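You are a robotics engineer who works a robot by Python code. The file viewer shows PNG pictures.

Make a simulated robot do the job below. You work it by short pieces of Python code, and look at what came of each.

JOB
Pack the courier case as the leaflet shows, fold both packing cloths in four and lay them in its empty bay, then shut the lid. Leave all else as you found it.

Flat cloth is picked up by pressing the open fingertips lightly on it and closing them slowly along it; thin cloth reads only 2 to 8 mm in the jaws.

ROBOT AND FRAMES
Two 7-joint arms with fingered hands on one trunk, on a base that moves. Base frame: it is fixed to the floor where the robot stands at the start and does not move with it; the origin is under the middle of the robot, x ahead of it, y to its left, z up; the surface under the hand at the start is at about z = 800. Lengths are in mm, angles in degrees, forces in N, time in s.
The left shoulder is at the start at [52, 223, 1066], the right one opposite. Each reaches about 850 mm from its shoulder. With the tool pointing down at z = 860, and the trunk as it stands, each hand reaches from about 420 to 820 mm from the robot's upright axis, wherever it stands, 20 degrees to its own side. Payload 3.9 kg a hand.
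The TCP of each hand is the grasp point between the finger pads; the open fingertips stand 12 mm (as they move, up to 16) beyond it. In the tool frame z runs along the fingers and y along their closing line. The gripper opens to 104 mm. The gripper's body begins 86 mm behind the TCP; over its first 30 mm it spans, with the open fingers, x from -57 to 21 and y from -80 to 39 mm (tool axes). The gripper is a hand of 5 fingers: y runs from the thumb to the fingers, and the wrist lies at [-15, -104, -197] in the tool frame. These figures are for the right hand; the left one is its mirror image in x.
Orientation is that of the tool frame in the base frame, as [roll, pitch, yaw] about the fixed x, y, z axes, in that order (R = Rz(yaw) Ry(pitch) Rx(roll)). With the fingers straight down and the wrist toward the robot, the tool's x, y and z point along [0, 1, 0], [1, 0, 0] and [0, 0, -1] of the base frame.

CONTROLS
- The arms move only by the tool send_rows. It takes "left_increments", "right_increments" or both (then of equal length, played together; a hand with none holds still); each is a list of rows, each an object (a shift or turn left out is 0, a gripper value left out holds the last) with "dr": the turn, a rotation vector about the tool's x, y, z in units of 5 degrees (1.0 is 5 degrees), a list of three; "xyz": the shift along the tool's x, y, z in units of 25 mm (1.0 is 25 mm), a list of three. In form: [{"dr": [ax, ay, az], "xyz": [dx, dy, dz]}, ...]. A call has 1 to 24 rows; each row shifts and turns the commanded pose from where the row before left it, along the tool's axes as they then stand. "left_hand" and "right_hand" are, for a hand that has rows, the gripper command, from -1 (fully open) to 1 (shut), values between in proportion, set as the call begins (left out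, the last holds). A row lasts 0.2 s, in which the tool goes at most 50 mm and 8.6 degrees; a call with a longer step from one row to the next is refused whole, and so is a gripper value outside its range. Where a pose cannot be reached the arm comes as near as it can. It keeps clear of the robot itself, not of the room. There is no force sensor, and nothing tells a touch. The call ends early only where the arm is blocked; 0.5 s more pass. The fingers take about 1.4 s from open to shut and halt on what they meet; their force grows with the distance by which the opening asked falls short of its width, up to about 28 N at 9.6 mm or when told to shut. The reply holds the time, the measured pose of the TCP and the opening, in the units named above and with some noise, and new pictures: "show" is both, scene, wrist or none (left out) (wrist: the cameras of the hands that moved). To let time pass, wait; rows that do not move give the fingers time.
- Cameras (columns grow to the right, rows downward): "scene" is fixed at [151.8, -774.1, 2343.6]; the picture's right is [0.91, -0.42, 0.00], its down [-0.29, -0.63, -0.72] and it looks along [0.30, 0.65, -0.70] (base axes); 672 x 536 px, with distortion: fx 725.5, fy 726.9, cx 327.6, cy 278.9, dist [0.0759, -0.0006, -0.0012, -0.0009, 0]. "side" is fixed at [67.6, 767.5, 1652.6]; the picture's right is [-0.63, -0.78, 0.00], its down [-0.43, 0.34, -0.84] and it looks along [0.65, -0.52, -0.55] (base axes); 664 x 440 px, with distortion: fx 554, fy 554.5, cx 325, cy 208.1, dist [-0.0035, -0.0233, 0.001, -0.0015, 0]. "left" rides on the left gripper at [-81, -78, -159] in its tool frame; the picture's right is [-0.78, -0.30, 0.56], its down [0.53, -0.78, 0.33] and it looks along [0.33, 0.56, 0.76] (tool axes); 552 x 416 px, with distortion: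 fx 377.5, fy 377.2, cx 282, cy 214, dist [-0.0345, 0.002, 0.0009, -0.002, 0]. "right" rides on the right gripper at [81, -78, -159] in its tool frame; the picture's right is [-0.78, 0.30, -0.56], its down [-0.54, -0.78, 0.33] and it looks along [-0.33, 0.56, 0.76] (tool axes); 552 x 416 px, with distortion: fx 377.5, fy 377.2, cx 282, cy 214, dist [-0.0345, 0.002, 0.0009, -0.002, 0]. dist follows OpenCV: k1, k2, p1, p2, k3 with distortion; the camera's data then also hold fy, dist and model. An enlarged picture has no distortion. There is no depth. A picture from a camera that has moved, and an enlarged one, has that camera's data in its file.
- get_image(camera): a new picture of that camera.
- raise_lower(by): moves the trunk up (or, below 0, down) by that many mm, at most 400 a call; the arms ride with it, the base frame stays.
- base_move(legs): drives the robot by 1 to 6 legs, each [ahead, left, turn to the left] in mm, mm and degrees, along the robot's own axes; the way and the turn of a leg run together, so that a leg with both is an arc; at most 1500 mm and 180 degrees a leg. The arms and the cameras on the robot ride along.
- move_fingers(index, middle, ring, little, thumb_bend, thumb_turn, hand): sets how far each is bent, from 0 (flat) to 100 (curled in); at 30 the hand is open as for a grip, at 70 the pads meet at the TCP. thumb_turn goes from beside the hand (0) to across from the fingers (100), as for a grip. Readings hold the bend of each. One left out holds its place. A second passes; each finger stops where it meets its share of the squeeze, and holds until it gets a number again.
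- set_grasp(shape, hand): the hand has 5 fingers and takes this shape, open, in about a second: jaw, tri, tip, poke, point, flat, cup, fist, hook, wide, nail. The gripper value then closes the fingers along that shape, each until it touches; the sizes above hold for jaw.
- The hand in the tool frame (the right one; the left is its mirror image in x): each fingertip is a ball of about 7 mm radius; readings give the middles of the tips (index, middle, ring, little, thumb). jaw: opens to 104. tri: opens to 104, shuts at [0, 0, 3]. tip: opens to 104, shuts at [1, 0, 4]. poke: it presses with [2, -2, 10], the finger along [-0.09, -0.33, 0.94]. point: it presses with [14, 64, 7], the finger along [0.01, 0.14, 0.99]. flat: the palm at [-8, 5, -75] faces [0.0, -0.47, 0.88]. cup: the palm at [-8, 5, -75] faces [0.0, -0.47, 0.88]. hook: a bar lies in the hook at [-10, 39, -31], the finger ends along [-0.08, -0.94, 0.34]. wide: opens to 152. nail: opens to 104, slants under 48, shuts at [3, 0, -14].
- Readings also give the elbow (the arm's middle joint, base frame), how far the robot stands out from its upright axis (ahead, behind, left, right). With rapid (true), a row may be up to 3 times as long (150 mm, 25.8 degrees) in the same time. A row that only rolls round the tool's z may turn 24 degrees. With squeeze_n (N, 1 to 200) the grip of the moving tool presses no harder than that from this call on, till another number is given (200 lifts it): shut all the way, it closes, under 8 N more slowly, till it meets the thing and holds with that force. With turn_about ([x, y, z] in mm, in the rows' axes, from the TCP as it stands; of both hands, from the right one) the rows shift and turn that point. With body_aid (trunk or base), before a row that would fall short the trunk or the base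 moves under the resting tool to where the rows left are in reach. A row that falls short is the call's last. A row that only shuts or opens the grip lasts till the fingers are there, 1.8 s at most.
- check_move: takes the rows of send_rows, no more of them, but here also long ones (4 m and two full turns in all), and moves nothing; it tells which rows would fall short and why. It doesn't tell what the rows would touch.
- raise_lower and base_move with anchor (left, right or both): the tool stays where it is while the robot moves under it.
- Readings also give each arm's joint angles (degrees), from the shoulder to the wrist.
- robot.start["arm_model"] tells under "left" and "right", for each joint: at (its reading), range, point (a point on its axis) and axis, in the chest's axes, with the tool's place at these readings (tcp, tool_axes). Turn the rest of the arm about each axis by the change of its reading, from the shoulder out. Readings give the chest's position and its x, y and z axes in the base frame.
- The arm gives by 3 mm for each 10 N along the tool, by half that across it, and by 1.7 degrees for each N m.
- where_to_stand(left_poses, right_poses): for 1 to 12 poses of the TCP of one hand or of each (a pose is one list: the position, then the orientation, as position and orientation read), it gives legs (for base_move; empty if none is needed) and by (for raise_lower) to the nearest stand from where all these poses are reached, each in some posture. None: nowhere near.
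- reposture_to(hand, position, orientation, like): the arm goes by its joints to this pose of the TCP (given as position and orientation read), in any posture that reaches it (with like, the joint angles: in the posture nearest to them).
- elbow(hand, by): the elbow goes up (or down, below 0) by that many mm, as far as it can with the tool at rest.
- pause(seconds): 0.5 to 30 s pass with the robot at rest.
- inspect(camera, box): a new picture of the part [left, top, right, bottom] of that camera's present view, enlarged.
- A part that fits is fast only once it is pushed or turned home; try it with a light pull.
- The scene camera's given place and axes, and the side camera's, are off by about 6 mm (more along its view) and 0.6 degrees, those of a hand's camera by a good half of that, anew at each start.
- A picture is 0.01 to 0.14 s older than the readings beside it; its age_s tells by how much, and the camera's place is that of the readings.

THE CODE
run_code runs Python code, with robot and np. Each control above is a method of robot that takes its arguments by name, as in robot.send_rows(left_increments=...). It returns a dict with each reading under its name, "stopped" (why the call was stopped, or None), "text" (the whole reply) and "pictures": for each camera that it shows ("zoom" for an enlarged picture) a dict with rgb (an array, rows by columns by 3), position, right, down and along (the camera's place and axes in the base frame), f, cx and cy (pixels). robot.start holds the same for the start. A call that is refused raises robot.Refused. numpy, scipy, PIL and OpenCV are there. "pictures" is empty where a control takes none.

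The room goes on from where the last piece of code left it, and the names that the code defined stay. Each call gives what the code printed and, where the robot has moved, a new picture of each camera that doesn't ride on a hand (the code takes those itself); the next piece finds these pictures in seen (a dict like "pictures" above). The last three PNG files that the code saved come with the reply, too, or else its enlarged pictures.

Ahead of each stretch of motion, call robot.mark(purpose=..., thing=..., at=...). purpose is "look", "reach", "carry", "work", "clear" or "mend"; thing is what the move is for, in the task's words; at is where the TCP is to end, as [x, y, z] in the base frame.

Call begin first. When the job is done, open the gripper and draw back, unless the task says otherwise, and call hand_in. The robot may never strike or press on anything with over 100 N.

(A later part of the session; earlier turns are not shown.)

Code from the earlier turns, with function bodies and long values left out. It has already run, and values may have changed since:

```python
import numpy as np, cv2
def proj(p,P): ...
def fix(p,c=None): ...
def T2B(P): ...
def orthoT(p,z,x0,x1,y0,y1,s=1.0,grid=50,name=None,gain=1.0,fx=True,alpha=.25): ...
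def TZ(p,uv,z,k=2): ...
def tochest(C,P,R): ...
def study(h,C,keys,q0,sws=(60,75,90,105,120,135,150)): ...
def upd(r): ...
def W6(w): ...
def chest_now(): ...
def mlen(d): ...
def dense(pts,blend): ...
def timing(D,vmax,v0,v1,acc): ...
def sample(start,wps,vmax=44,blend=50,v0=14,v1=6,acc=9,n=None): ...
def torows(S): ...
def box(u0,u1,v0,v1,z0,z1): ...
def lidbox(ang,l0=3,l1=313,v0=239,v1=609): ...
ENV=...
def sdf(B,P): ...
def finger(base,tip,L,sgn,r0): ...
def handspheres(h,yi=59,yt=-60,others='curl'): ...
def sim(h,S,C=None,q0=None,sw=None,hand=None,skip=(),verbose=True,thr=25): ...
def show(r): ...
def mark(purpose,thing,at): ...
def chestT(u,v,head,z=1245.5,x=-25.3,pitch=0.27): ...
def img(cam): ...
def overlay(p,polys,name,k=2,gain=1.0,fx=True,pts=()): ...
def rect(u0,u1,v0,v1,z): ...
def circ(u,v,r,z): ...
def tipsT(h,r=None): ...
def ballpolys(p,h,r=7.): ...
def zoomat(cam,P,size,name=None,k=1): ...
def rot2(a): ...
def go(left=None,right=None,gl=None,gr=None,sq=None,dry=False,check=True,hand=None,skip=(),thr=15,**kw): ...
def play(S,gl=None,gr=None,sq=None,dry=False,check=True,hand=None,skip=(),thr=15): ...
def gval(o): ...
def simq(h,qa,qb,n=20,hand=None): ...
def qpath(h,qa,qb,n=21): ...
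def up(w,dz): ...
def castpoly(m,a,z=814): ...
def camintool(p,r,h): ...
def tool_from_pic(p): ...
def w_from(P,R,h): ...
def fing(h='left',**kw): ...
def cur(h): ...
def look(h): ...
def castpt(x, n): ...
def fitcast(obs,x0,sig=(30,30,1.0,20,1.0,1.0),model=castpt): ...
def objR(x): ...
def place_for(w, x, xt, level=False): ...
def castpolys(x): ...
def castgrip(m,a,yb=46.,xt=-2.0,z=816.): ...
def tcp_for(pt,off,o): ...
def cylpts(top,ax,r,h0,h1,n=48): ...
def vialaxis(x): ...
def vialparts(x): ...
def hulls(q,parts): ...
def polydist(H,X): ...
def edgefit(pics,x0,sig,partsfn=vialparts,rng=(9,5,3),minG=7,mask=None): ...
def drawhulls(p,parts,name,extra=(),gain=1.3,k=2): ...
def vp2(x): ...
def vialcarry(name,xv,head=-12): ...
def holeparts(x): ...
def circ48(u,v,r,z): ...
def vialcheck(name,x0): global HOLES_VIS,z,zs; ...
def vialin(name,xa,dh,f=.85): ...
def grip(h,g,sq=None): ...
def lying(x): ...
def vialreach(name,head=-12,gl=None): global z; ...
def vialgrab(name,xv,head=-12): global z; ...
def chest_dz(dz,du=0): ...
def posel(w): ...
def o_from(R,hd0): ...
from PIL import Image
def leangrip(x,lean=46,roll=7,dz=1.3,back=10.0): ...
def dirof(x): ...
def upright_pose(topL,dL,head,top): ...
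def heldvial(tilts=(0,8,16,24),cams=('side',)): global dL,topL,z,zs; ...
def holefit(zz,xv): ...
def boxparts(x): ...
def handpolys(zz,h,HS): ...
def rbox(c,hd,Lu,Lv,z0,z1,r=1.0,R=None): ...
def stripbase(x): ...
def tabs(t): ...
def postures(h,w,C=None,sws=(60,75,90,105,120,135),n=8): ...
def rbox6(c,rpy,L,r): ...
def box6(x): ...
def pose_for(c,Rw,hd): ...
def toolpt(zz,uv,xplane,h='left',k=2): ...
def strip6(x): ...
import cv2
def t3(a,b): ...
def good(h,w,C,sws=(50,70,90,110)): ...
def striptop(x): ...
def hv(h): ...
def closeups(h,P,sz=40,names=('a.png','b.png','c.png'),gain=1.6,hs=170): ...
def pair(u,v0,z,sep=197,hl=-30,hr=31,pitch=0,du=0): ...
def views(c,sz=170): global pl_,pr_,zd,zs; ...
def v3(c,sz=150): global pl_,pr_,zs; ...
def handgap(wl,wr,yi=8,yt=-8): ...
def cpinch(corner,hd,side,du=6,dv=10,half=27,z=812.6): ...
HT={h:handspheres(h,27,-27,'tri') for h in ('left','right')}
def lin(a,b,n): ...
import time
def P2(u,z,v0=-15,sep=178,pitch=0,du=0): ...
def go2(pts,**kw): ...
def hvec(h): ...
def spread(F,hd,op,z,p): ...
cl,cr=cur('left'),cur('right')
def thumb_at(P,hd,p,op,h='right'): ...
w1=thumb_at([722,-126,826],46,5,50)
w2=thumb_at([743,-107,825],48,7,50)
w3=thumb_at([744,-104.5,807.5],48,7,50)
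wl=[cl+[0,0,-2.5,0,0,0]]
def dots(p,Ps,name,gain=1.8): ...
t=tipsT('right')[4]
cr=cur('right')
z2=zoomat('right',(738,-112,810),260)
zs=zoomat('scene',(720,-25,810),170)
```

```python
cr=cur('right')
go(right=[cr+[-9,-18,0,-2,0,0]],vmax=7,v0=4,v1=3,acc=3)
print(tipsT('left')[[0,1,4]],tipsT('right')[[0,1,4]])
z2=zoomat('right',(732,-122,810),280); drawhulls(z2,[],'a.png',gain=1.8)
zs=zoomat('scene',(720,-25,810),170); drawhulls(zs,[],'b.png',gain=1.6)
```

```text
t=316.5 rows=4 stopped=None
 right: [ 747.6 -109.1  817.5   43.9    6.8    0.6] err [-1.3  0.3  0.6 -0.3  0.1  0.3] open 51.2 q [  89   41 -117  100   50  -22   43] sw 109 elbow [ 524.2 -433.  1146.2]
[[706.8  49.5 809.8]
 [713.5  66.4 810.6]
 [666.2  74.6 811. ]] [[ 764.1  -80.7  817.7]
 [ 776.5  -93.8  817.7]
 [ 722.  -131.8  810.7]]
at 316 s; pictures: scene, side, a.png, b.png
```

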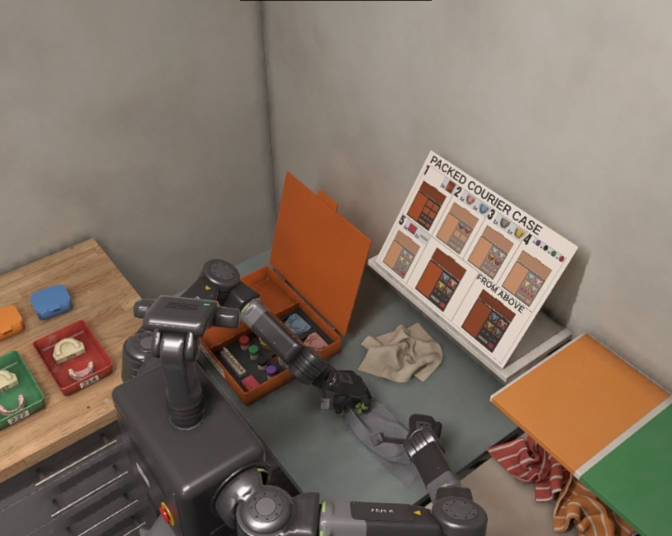

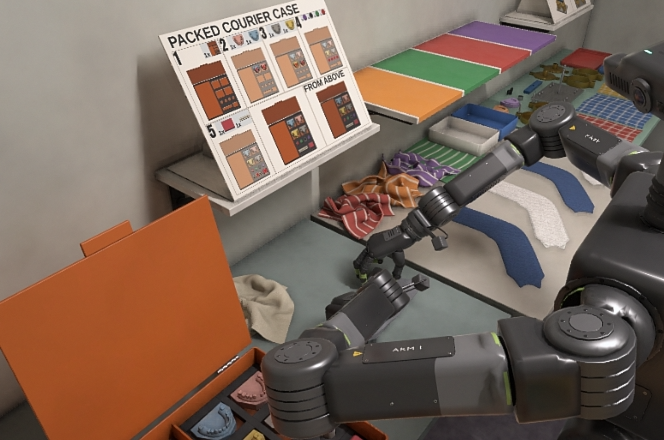

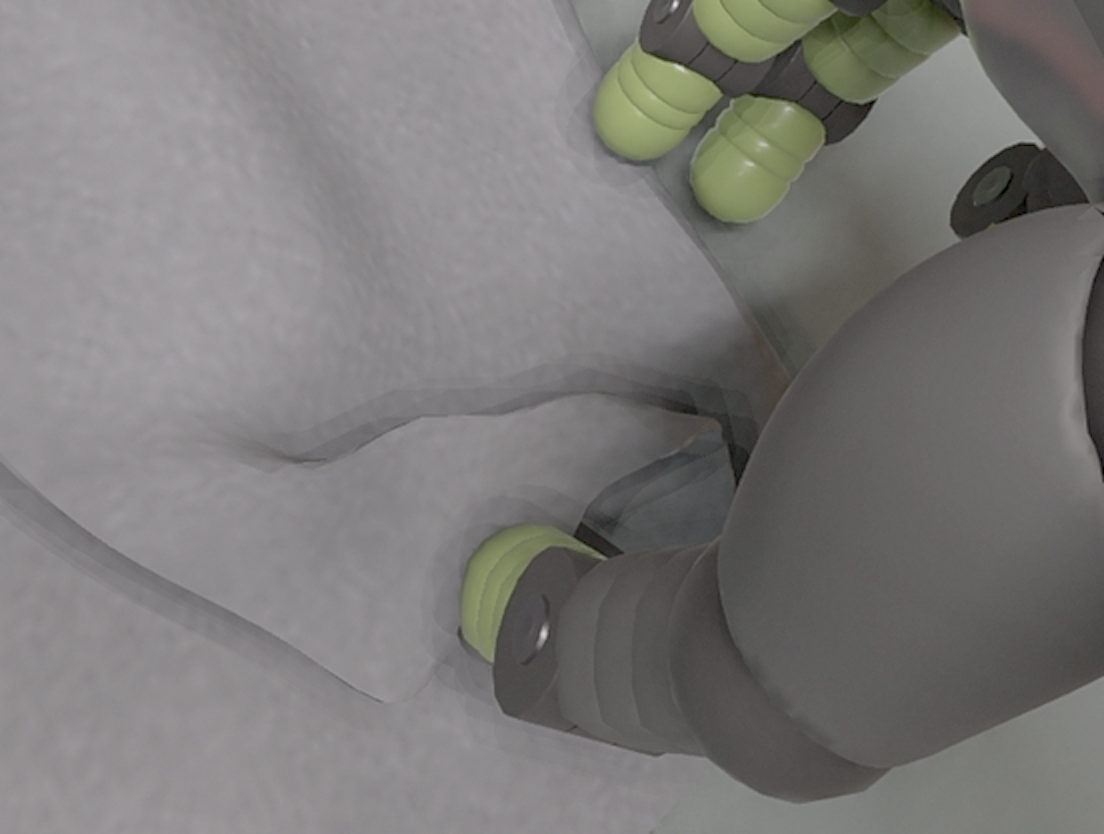

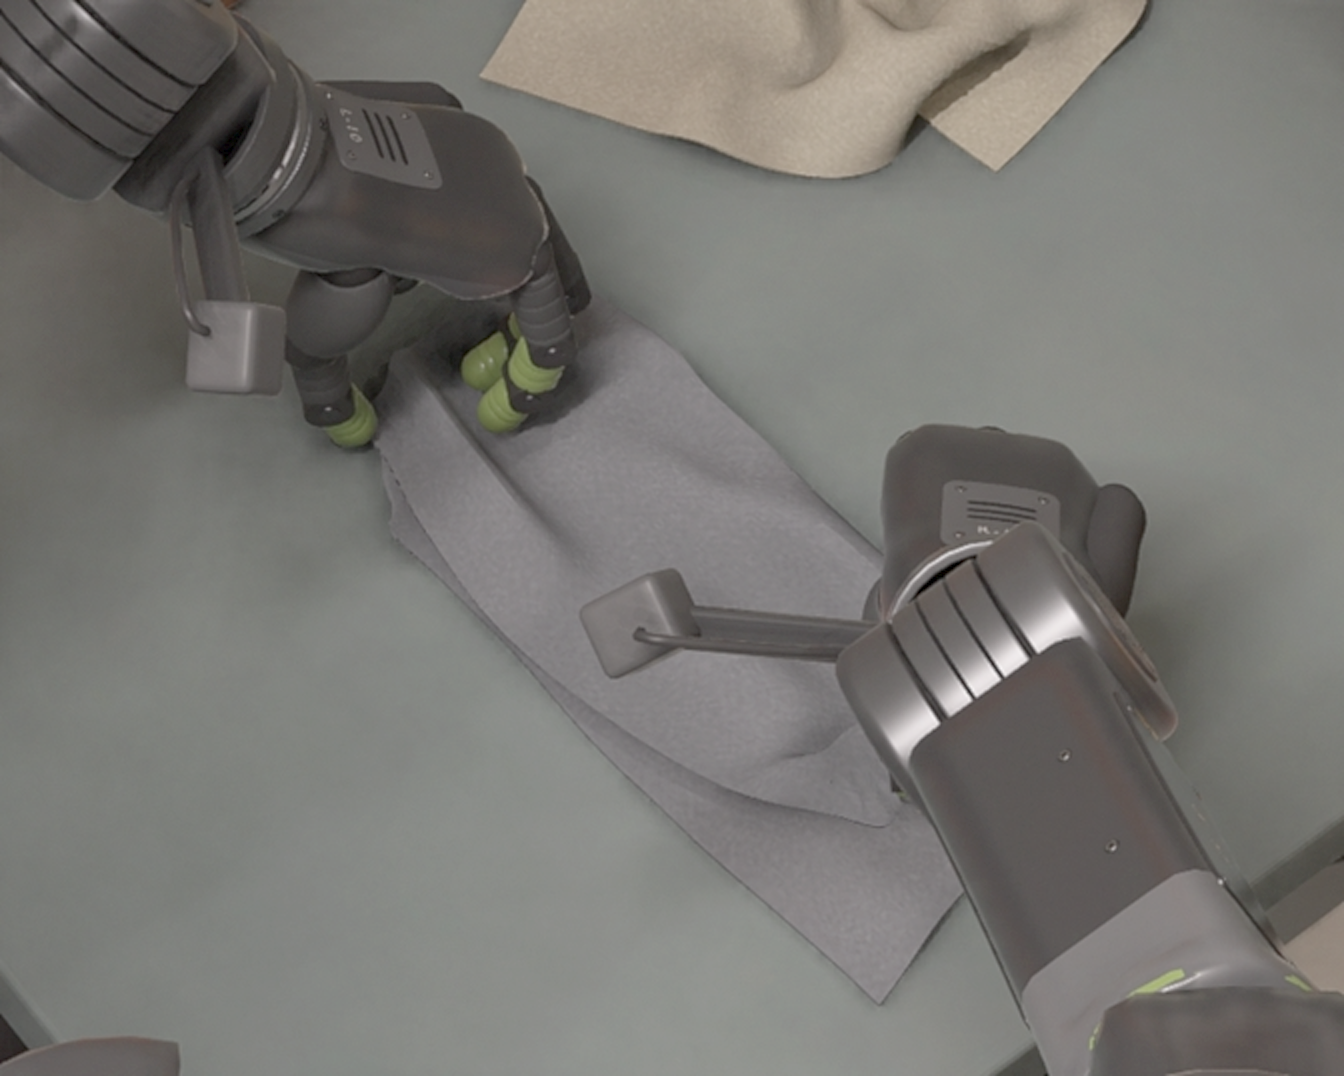

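```python
pl_=look('left'); pr_=look('right')
print('top corner',TZ(z2,(385,702),806),TZ(zs,(885,826),806),'lower',TZ(zs,(880,1003),802))
z3=zoomat('right',(710,-138,806),110); drawhulls(z3,[],'b.png',gain=2.0)
o1=orthoT(zs,804,630,820,-200,100,s=2.7,grid=20,gain=1.5); o2=orthoT(pr_,805,630,820,-200,100,s=2.7,grid=20,gain=1.5)
o3=orthoT(pl_,805,630,820,-200,100,s=2.7,grid=20,gain=1.5)
Image.fromarray(np.vstack([np.hstack([o1,o2]),np.hstack([o3,o3*0])])).save('c.png')
```

```text
top corner [ 703.5 -135.3  806. ] [ 707.7 -138.4  806. ] lower [ 668.6 -180.9  802. ]
at 316 s; pictures: b.png, c.png
```

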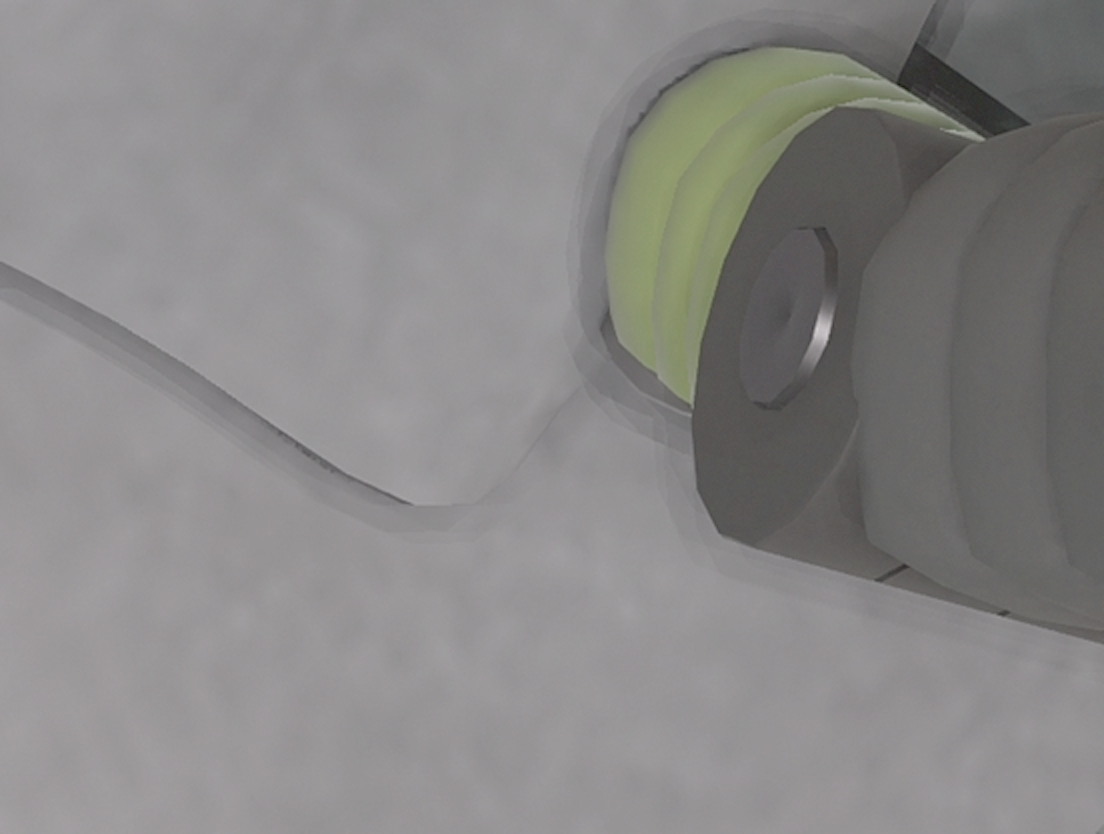

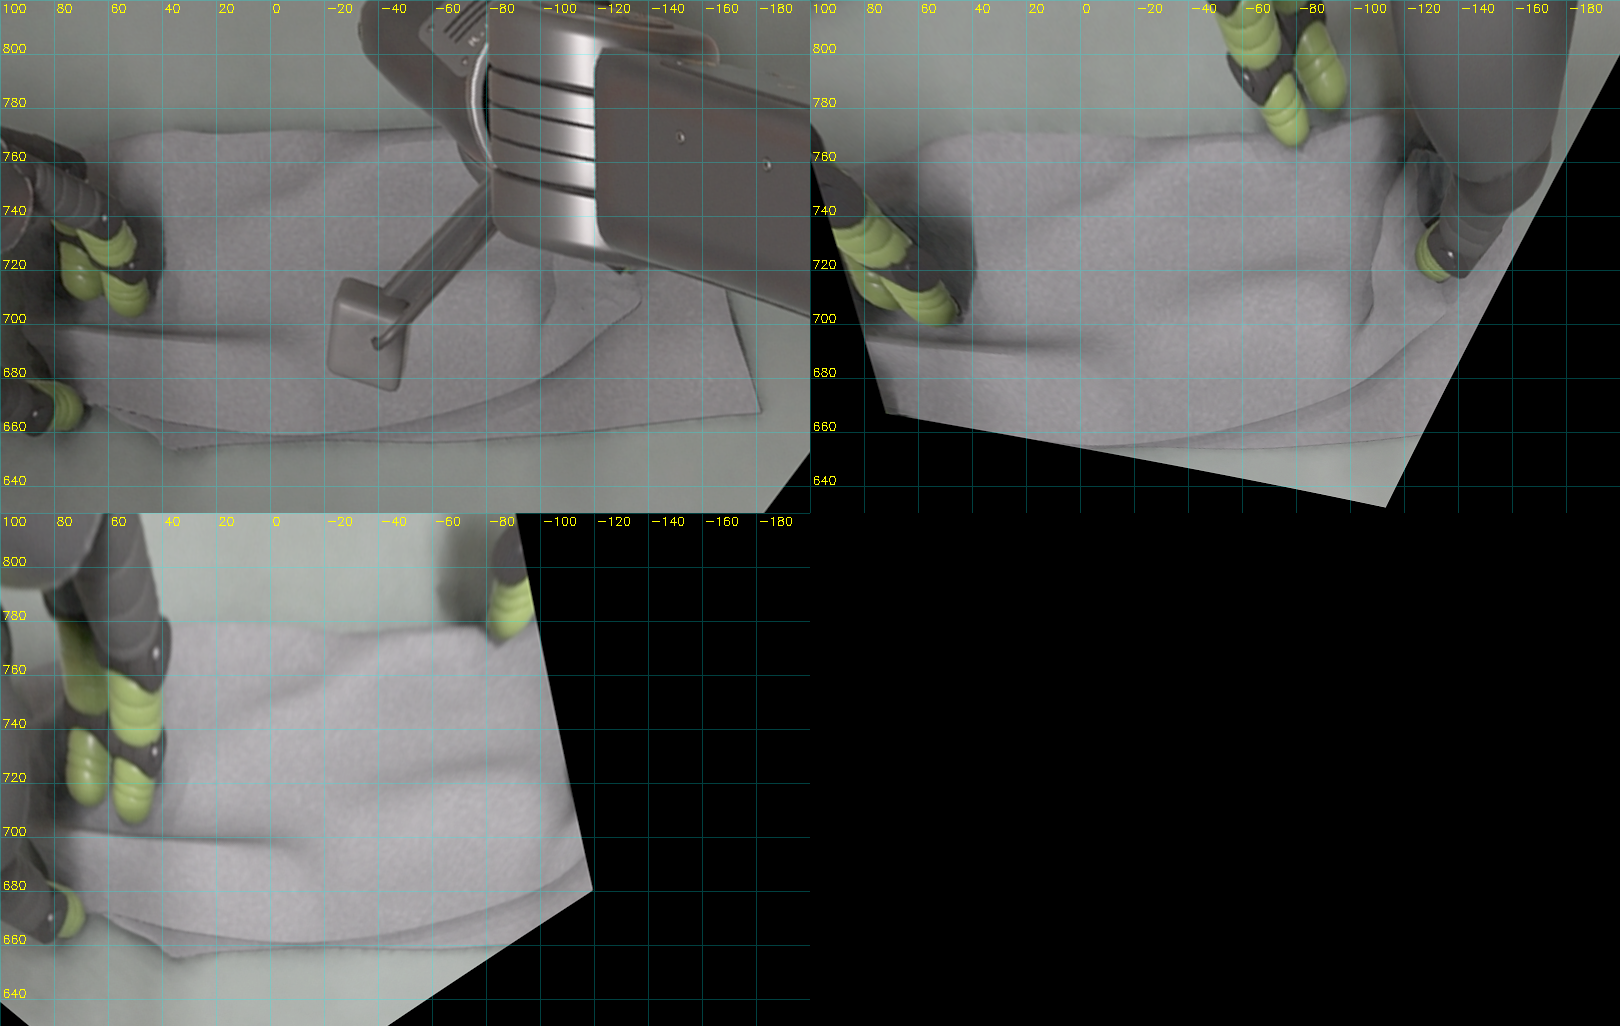

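```python
cr=cur('right'); t=tipsT('right')[4]; print(cr,t)
w0=tcp_for(t,[0,-33,2.8],cr[3:]); print(w0)
def thumb_rel(P,hd,p,op): return cr+(thumb_at(P,hd,p,op)-thumb_at(t,cr[3],cr[4],51))
wa=thumb_rel(t,36,6,38); wb=thumb_rel(t,27,4,38); wc=thumb_rel(t+[0,0,.3],27,-1.2,38)
S=np.vstack([cr,wa,wb,(wb+wc)/2,wc]); print(S)
print(handgap(cur('left'),wc,26,-26))
play({'right':S},gr=gval(38),sq=25)
print(tipsT('left')[[0,1,4]],tipsT('right')[[0,1,4]])
z2=zoomat('right',(738,-125,810),280); drawhulls(z2,[],'a.png',gain=1.8)
```

```text
[ 747.  -109.8  816.5   44.     6.6    0.5] [ 722.  -131.8  810.7]
[ 745.4 -109.3  817.3   44.     6.6    0.5]
[[ 747.  -109.8  816.5   44.     6.6    0.5]
 [ 744.7 -117.   815.5   36.     6.     0.5]
 [ 747.  -120.4  814.6   27.     4.     0.5]
 [ 747.2 -120.4  813.5   27.     1.4    0.5]
 [ 747.3 -120.3  812.5   27.    -1.2    0.5]]
(59.7, 'cam', 'cam')
Traceback (most recent call last):
  File "code214", line 7, in <module>
    play({'right':S},gr=gval(38),sq=25)
    ~~~~^^^^^^^^^^^^^^^^^^^^^^^^^^^^^^^
  File "code25", line 13, in play
    assert np.linalg.norm(w['xyz'])<=1.99 and np.linalg.norm(w['dr'])<=1.715,(h,w)
           ^^^^^^^^^^^^^^^^^^^^^^^^^^^^^^^^^^^^^^^^^^^^^^^^^^^^^^^^^^^^^^^^^
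AssertionError: ('right', {'xyz': [-0.16451021866977467, -0.009436997187835259, 0.03426880955552083], 'dr': [0.38329623929848344, -0.1568815498303689, 1.793164319899376]})
at 316 s; pictures: none, as the robot has not moved
```

```python
S=np.vstack([cr,thumb_rel(t,39,6.3,40),thumb_rel(t,33,5.5,38),thumb_rel(t,27,4,38),(wb+wc)/2,wc])
play({'right':S},gr=gval(38),sq=25)
print(tipsT('left')[[0,1,4]],tipsT('right')[[0,1,4]])
z2=zoomat('right',(738,-125,810),280); drawhulls(z2,[],'a.png',gain=1.8)
```

```text
t=318.0 rows=5 stopped=None
 right: [ 749.  -123.5  810.7   26.8   -0.8    0.4] err [ 1.7 -3.2 -1.8 -0.2  0.4 -0.1] open 20.8 q [  85   40 -110  101   46  -42   58] sw 103 elbow [ 528.2 -423.  1132.8]
[[707.2  49.4 809.8]
 [713.9  66.3 810.6]
 [666.6  74.4 811.1]] [[ 756.2 -109.7  809.2]
 [ 765.9 -124.8  808.3]
 [ 737.4 -128.1  809.4]]
at 318 s; pictures: scene, side, a.png
```

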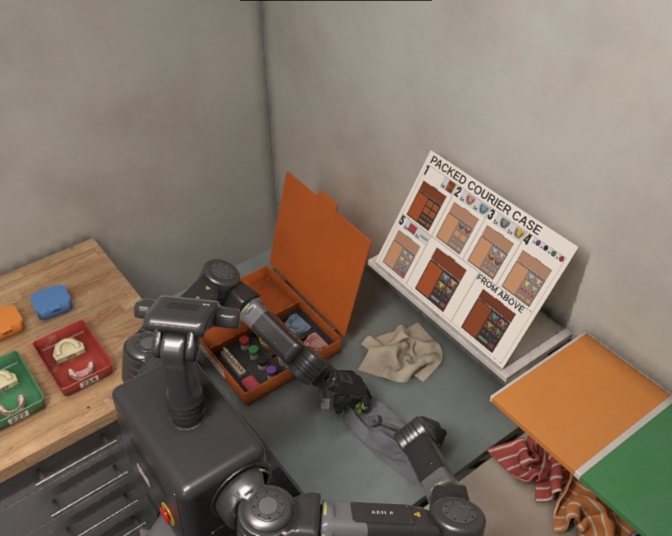

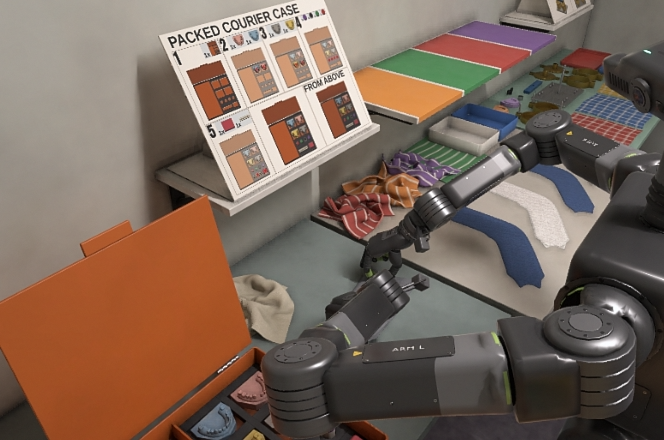

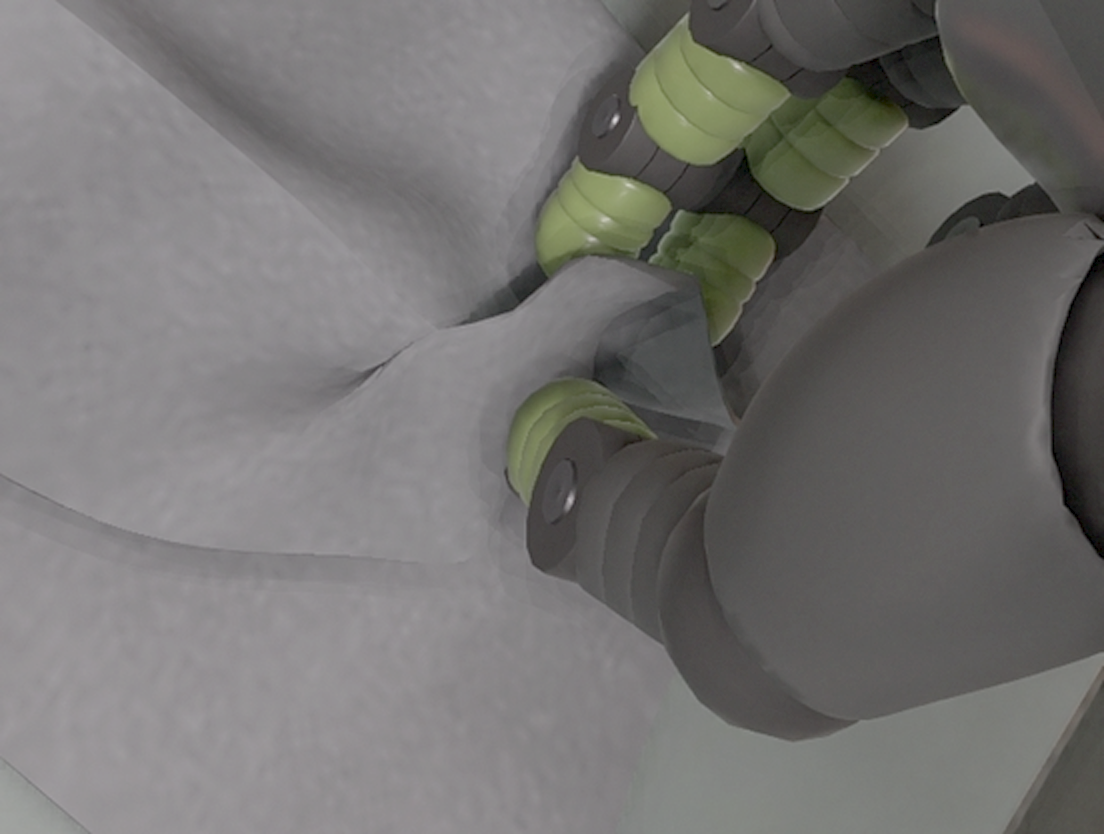

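```python
cr=cur('right'); F=tipsT('right')[[0,1]].mean(0)[:2]
e=np.r_[F-40*hvec(30)[:2],cr[2]+1.0,30,0,cr[5]]
S=np.vstack([cr,cr+(e-cr)*.45,cr+(e-cr)*.85,e,e])
play({'right':S},gr=gval(66))
print(tipsT('left')[[0,1,4]],tipsT('right')[[0,1,4]])
z2=zoomat('right',(725,-135,810),300); drawhulls(z2,[],'a.png',gain=1.8)
zs=zoomat('scene',(720,-45,810),170); drawhulls(zs,[],'b.png',gain=1.6)
```

```text
t=319.5 rows=4 stopped=None
 right: [ 725.5 -138.3  813.3   30.2    0.3    0.2] err [-0.9 -1.   1.6  0.2  0.3 -0.2] open 65.1 q [  85   45 -110  106   44  -40   56] sw 103 elbow [ 509.  -448.8 1133.2]
[[707.2  49.5 809.6]
 [713.8  66.5 810.4]
 [666.5  74.6 810.9]] [[ 754.5 -110.9  809.5]
 [ 765.8 -125.7  811.2]
 [ 693.4 -157.   809.5]]
at 321 s; pictures: scene, side, a.png, b.png
```

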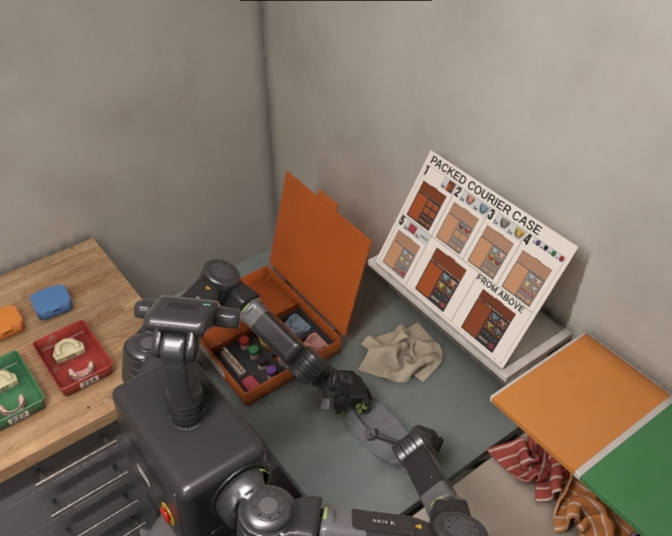

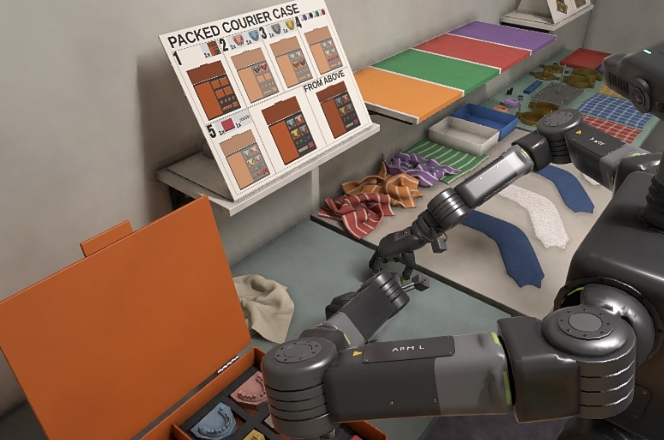

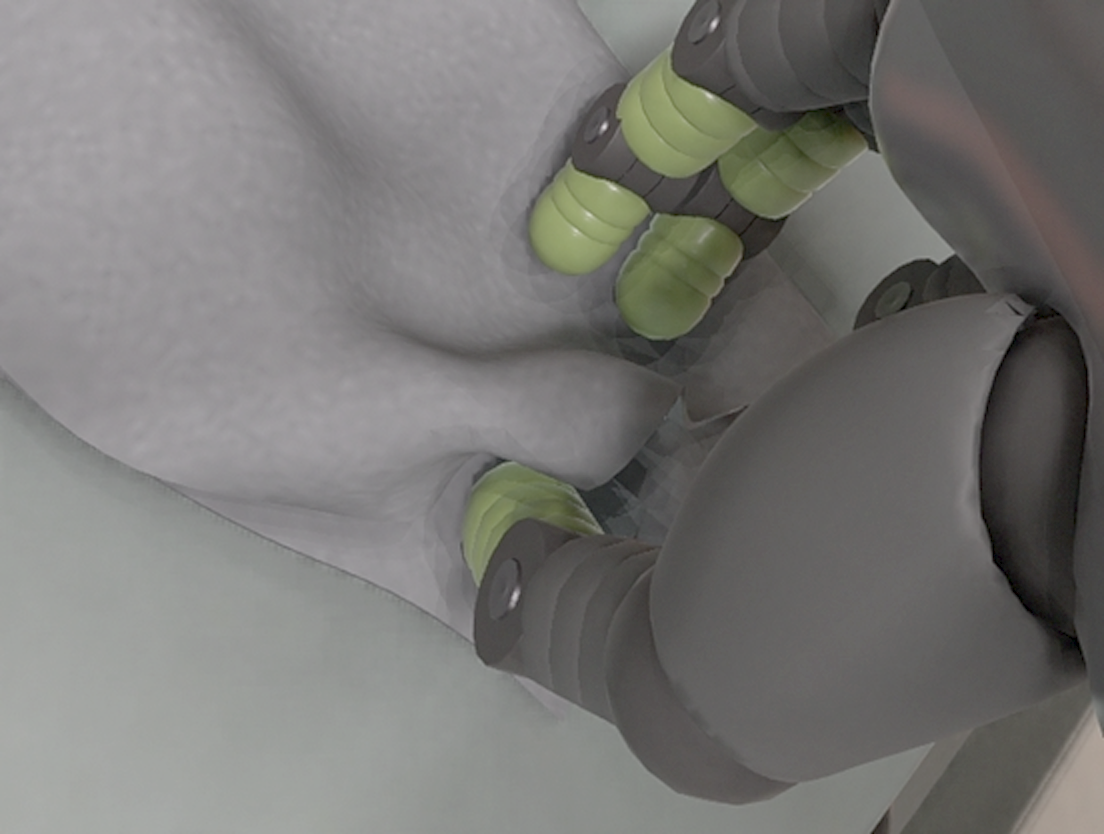

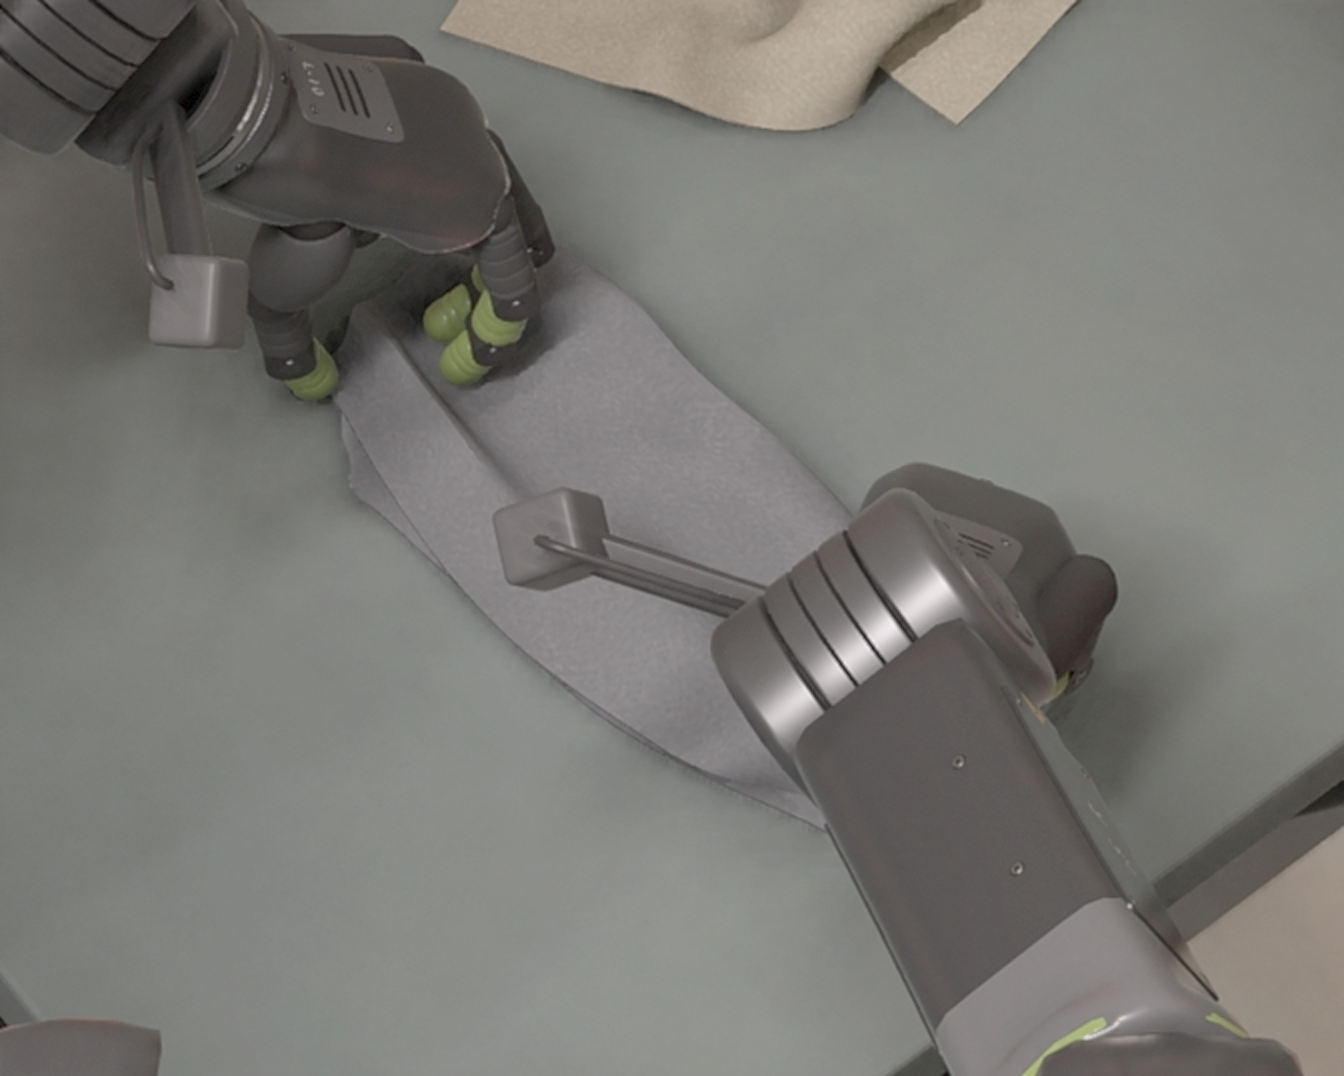

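```python
cr=cur('right')
wr=[cr+[0,0,25,0,0,0],np.r_[728,-160,872,28,0,0]]
mark('clear','grey packing cloth',wr[-1])
go(right=wr,vmax=28,v0=10,blend=15)
time.sleep(.3)
pr_=look('right'); pl_=look('left')
z2=zoomat('right',(720,-135,810),230); drawhulls(z2,[],'a.png',gain=1.8)
zs=zoomat('scene',(720,-45,810),170); drawhulls(zs,[],'b.png',gain=1.6)
o1=orthoT(zs,804,630,820,-200,100,s=2.7,grid=20,gain=1.5); o2=orthoT(pr_,805,630,820,-200,100,s=2.7,grid=20,gain=1.5)
Image.fromarray(np.hstack([o1,o2])).save('c.png')
```

```text
t=322.0 rows=4 stopped=None
 right: [ 727.4 -158.3  867.3   28.1   -0.4    0.3] err [-0.6  1.7 -4.7  0.1 -0.4  0.3] open 65.5 q [  92   50 -109  111   54  -44   51] sw 102 elbow [ 496.5 -469.9 1166.2]
at 322 s; pictures: scene, side, a.png, b.png, c.png
```

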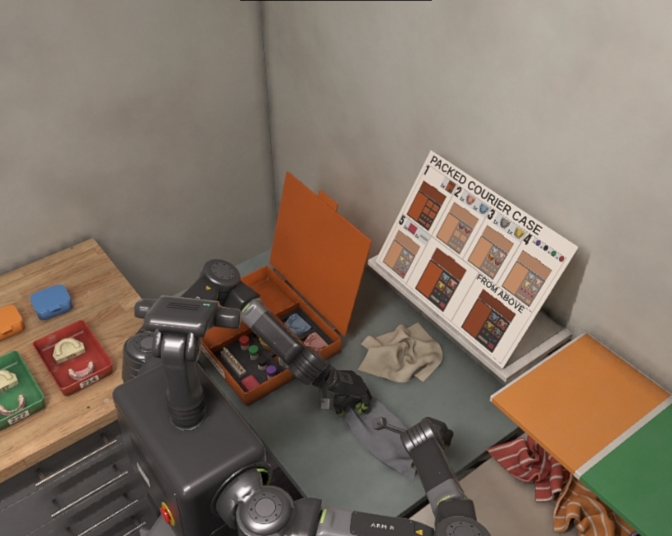

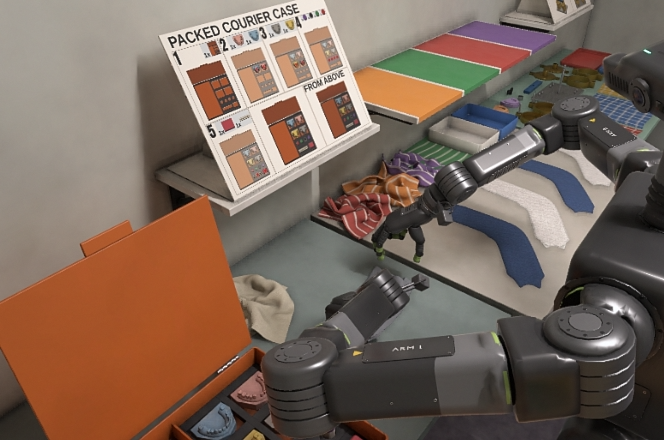

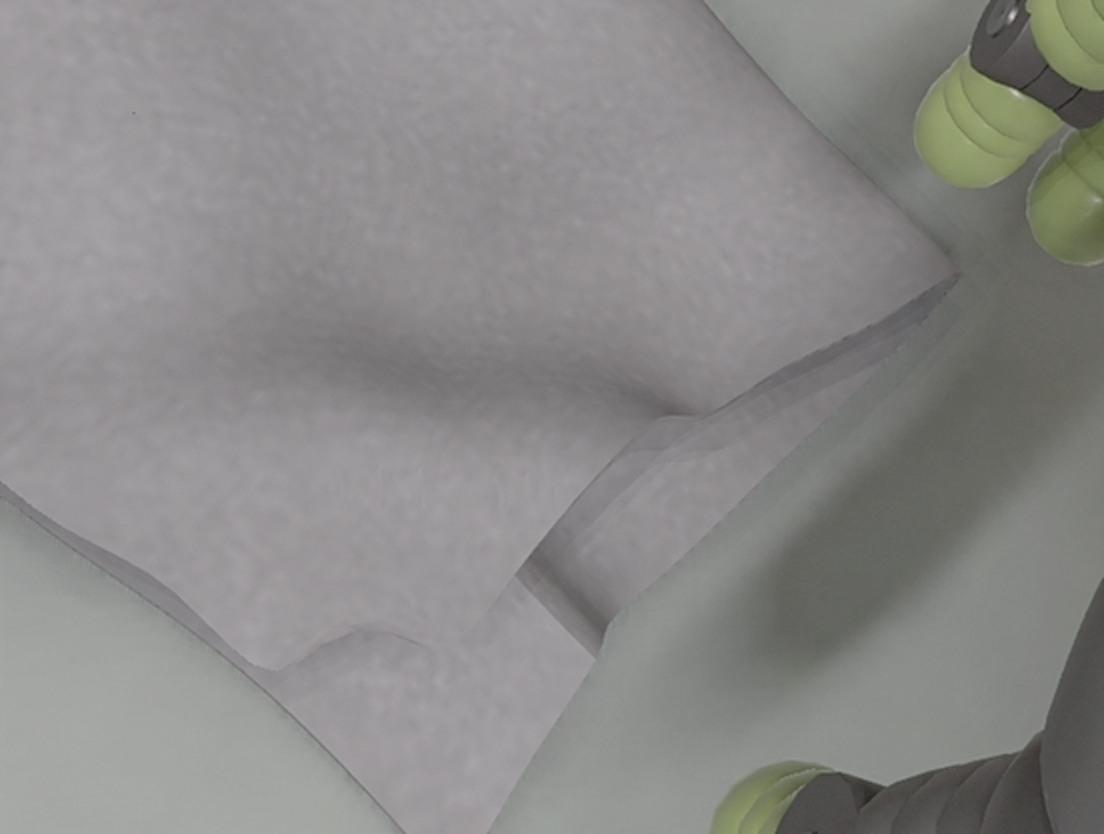

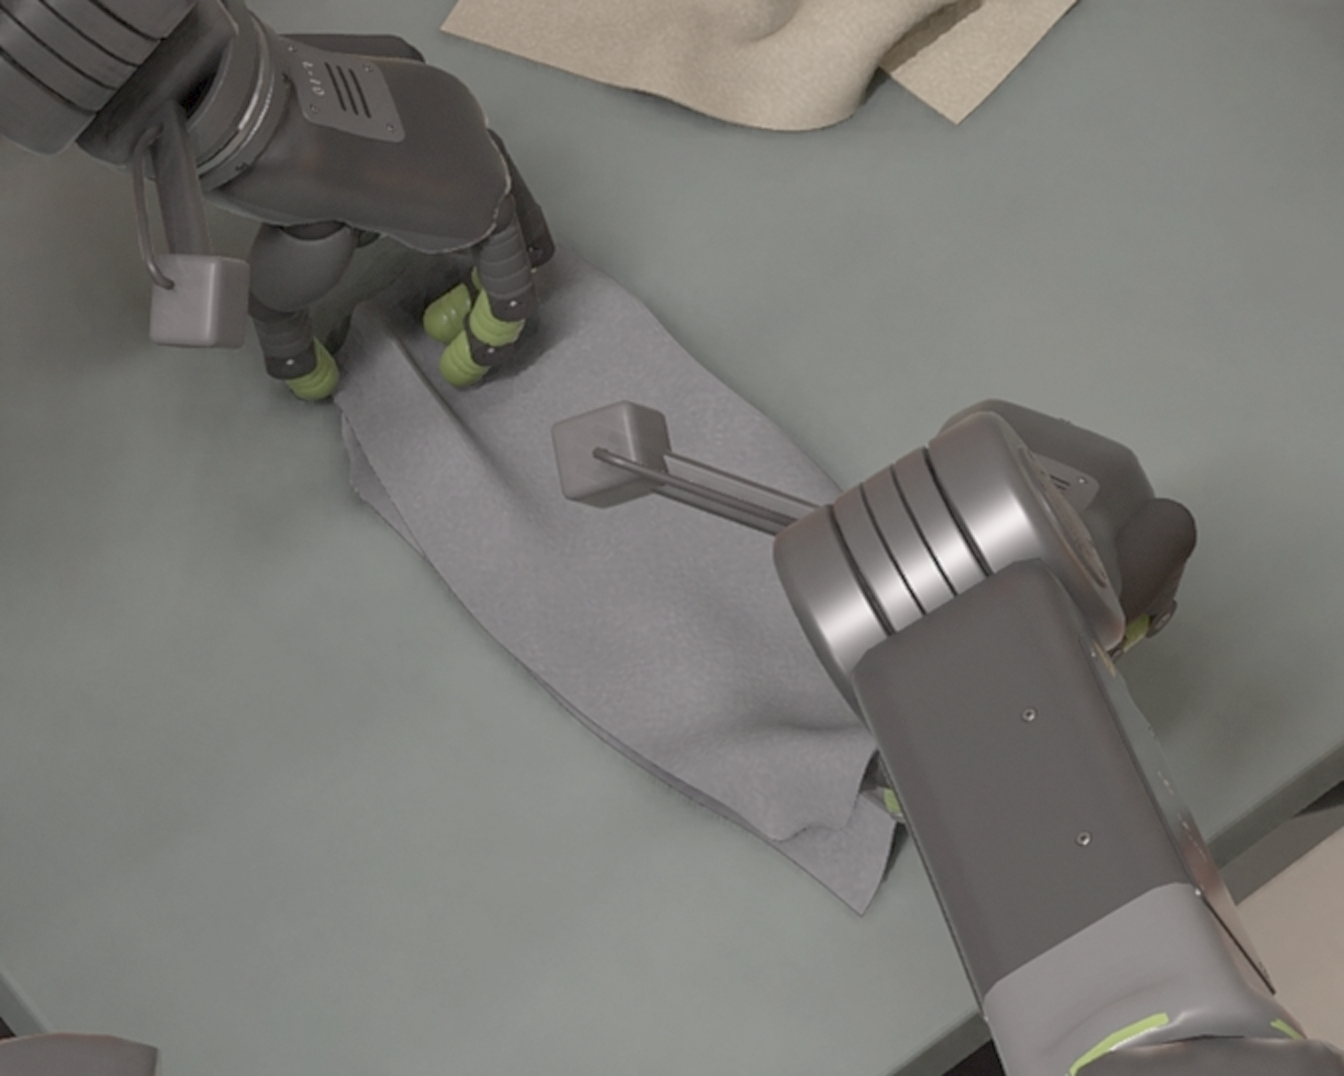

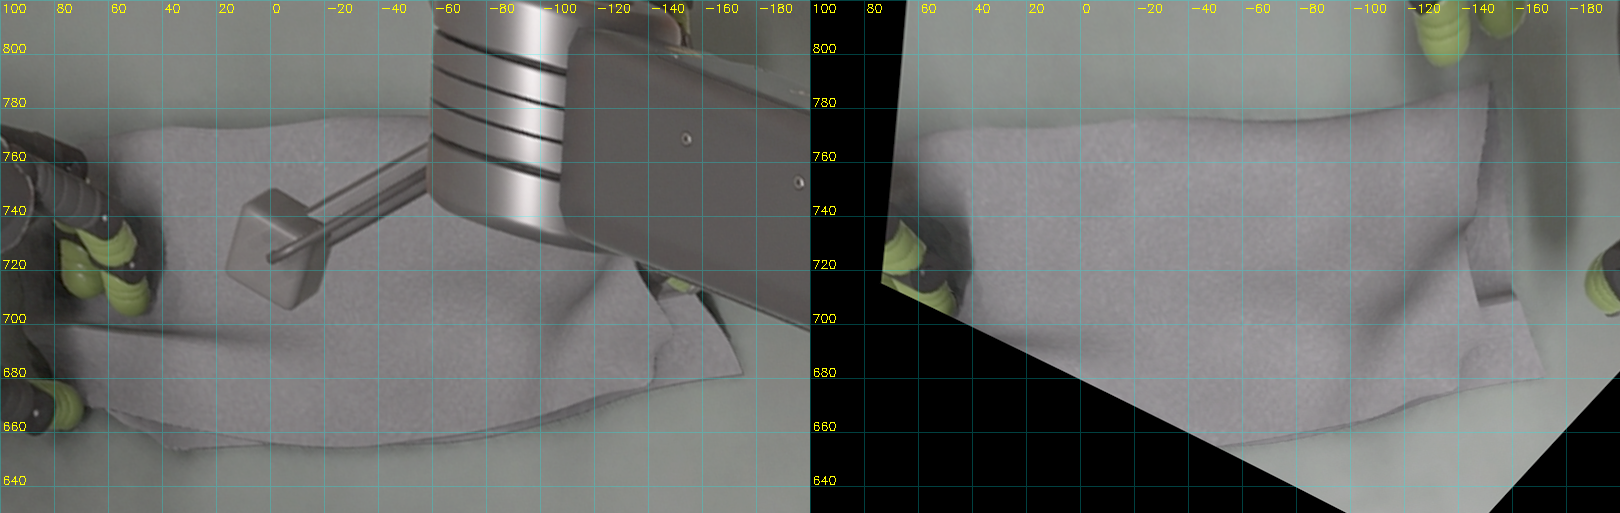

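```python
print({k:v for k,v in ENV.items()}.keys())
C=chest_now()
for w in ([716,-38,813,-86,0,0],[716,-38,950,-86,0,0]):
    print(w); print(postures('left',np.array(w,float),C,(70,85,95,110)))
cl=cur('left')
wl=[cl+[0,0,30,0,0,0],np.r_[712,-15,865,-65,0,0],np.r_[716,-38,845,-86,0,0],np.r_[716,-38,813,-86,0,0]]
Q=sim('left',sample(cl,wl,vmax=40),hand=HT['left'],skip=('table',)); print(np.round(Q).astype(int))
print(handgap(wl[-1],cur('right'),35,-35))
```

```text
dict_keys(['table', 'beige', 'wall', 'wallL', 'shelf', 'leaflet', 'cshelf', 'bench', 'trays', 'lid', 'tab', 'cfront', 'cback', 'cright', 'cleft', 'cdiv', 'foam', 'vpurple2', 'vgreen2', 'vred2', 'castpink', 'castblue', 'castgrey', 'castyellow', 'vblack2', 'redbox', 'strip2'])
[716, -38, 813, -86, 0, 0]
[(70, 28, array([ 63.,  20., -75.,  80., -97.,  58., 144.])), (70, 43, array([ 63.,  20., -75.,  80.,  83., -58., -36.])), (85, 44, array([ 73.,  21., -90.,  80.,  94., -48., -35.])), (85, 27, array([ 73.,  21., -90.,  80., -86.,  48., 145.])), (95, 44, array([  79.,   21., -100.,   80.,  102.,  -41.,  -37.])), (95, 29, array([  79.,   21., -100.,   80.,  -78.,   41.,  143.])), (110, 32, array([  89.,   18., -115.,   80.,  -62.,   32.,  137.])), (110, 32, array([  89.,   18., -115.,   80.,  118.,  -32.,  -43.]))]
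[716, -38, 950, -86, 0, 0]
[(70, 18, array([ 75.,  22., -70.,  88., -91.,  69., 154.])), (70, 45, array([ 75.,  22., -70.,  88.,  89., -69., -26.])), (85, 19, array([ 86.,  24., -85.,  88., -80.,  58., 153.])), (85, 47, array([ 86.,  24., -85.,  88., 100., -58., -27.])), (95, 47, array([ 93.,  24., -95.,  88., 108., -51., -29.])), (95, 21, array([ 93.,  24., -95.,  88., -72.,  51., 151.])), (110, 36, array([ 103.,   21., -111.,   88.,  123.,  -41.,  -35.])), (110, 27, array([ 103.,   21., -111.,   88.,  -57.,   41.,  145.]))]
left n=13 margin(30, 'j4', 1) fails[] q_end [  79   21 -100   80  102  -41  -37] {}
[[  78   37 -104  113   33  -59   74]
 [  80   38 -103  114   36  -60   73]
 [  81   37 -102  114   39  -58   67]
 [  82   37 -102  112   43  -54   60]
 [  83   36 -101  110   48  -50   51]
 [  83   34 -100  107   54  -46   40]
 [  84   32 -100  104   62  -44   29]
 [  84   31 -100  100   70  -42   17]
 [  84   28  -99   96   79  -41    4]
 [  84   26  -99   92   88  -41  -10]
 [  83   24  -99   88   95  -41  -22]
 [  82   22  -99   84  100  -42  -31]
 [  80   21 -100   81  102  -42  -36]
 [  79   21 -100   80  102  -41  -37]]
(37.3, 'middle', 'index')
at 322 s; pictures: none, as the robot has not moved
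```

```python
cl,cr=cur('left'),cur('right')
wl=[cl+[0,0,32,0,0,0],np.r_[712,-10,866,-65,0,0],np.r_[716,-38,850,-86,0,0]]
wr=[np.r_[700,-205,895,28,0,0]]
go(left=wl,right=wr,dry=True,hand=HT,skip=('table',)); print(handgap(wl[-1],wr[-1],35,-35))
mark('reach','grey packing cloth, middle line',np.r_[716,-38,813])
n=len(sample(cl,wl,vmax=40,v0=12))-1
Sl=sample(cl,wl,vmax=40,v0=12,n=n); Sr=sample(cr,wr,n=n)
play({'left':Sl[:3],'right':Sr[:3]}); play({'left':Sl[2:],'right':Sr[2:]},gl=gval(50),sq=7)
pr_=look('right'); pl_=look('left'); zs=zoomat('scene',(720,-45,810),170); zd=zoomat('side',(720,-45,810),230)
drawhulls(zs,[],'a.png',gain=1.6); drawhulls(pl_,[],'b.png',gain=1.6)
o=[orthoT(p,804,630,820,-200,110,s=2.6,grid=20,gain=1.5) for p in (zs,pr_,pl_,zd)]
Image.fromarray(np.vstack([np.hstack(o[:2]),np.hstack(o[2:])])).save('c.png')
```

```text
left n=12 margin(30, 'j4', 1) fails[] q_end [ 83  22 -99  83 103 -44 -34] {}
right n=12 margin(26, 'j4', 10) fails[] q_end [  98   60 -112  118   57  -44   46] {}
every row is in reach
left fingertips at the last pose, as now bent (base frame): [[706.0, 87.0, 844.0], [723.0, 92.0, 844.0], [730.0, 125.0, 904.0], [741.0, 129.0, 908.0], [701.0, 134.0, 845.0]]
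right fingertips at the last pose, as now bent (base frame): [[754.0, -23.0, 892.0], [764.0, -36.0, 892.0], [739.0, -78.0, 951.0], [745.0, -87.0, 958.0], [696.0, -81.0, 893.0]]
(72.9, 'middle', 'index')
t=322.9 rows=2 stopped=None
 left: [691.3  57.8 843.8 -25.8  -0.3   0.3] err [-0.5  0.4 -2.6 -0.2 -0.1  0.1] open 31.7 q [  82   37 -103  114   40  -58   68] sw 96 elbow [ 532.5  398.1 1121. ]
 right: [ 724.8 -166.4  871.3   28.1   -0.4    0.2] err [ 2.1 -0.1 -0.5  0.  -0.   0. ] open 66.4 q [  93   51 -110  112   54  -44   50] sw 103 elbow [ 490.9 -472.5 1169.4]
t=325.5 rows=10 stopped=None
 left: [715.  -37.5 847.  -86.1  -0.   -0.4] err [-1.   0.5 -3.  -0.1 -0.  -0.4] open 48.1 q [  84   22 -102   83  105  -42  -34] sw 97 elbow [ 570.9  318.5 1123.9]
 right: [ 701.5 -205.9  895.1   28.1   -0.2   -0. ] err [ 1.5 -0.9  0.1  0.1 -0.2 -0. ] open 66.5 q [  97   60 -111  118   58  -44   45] sw 101 elbow [ 446.  -506.  1180.4]
at 325 s; pictures: scene, side, a.png, b.png, c.png
```

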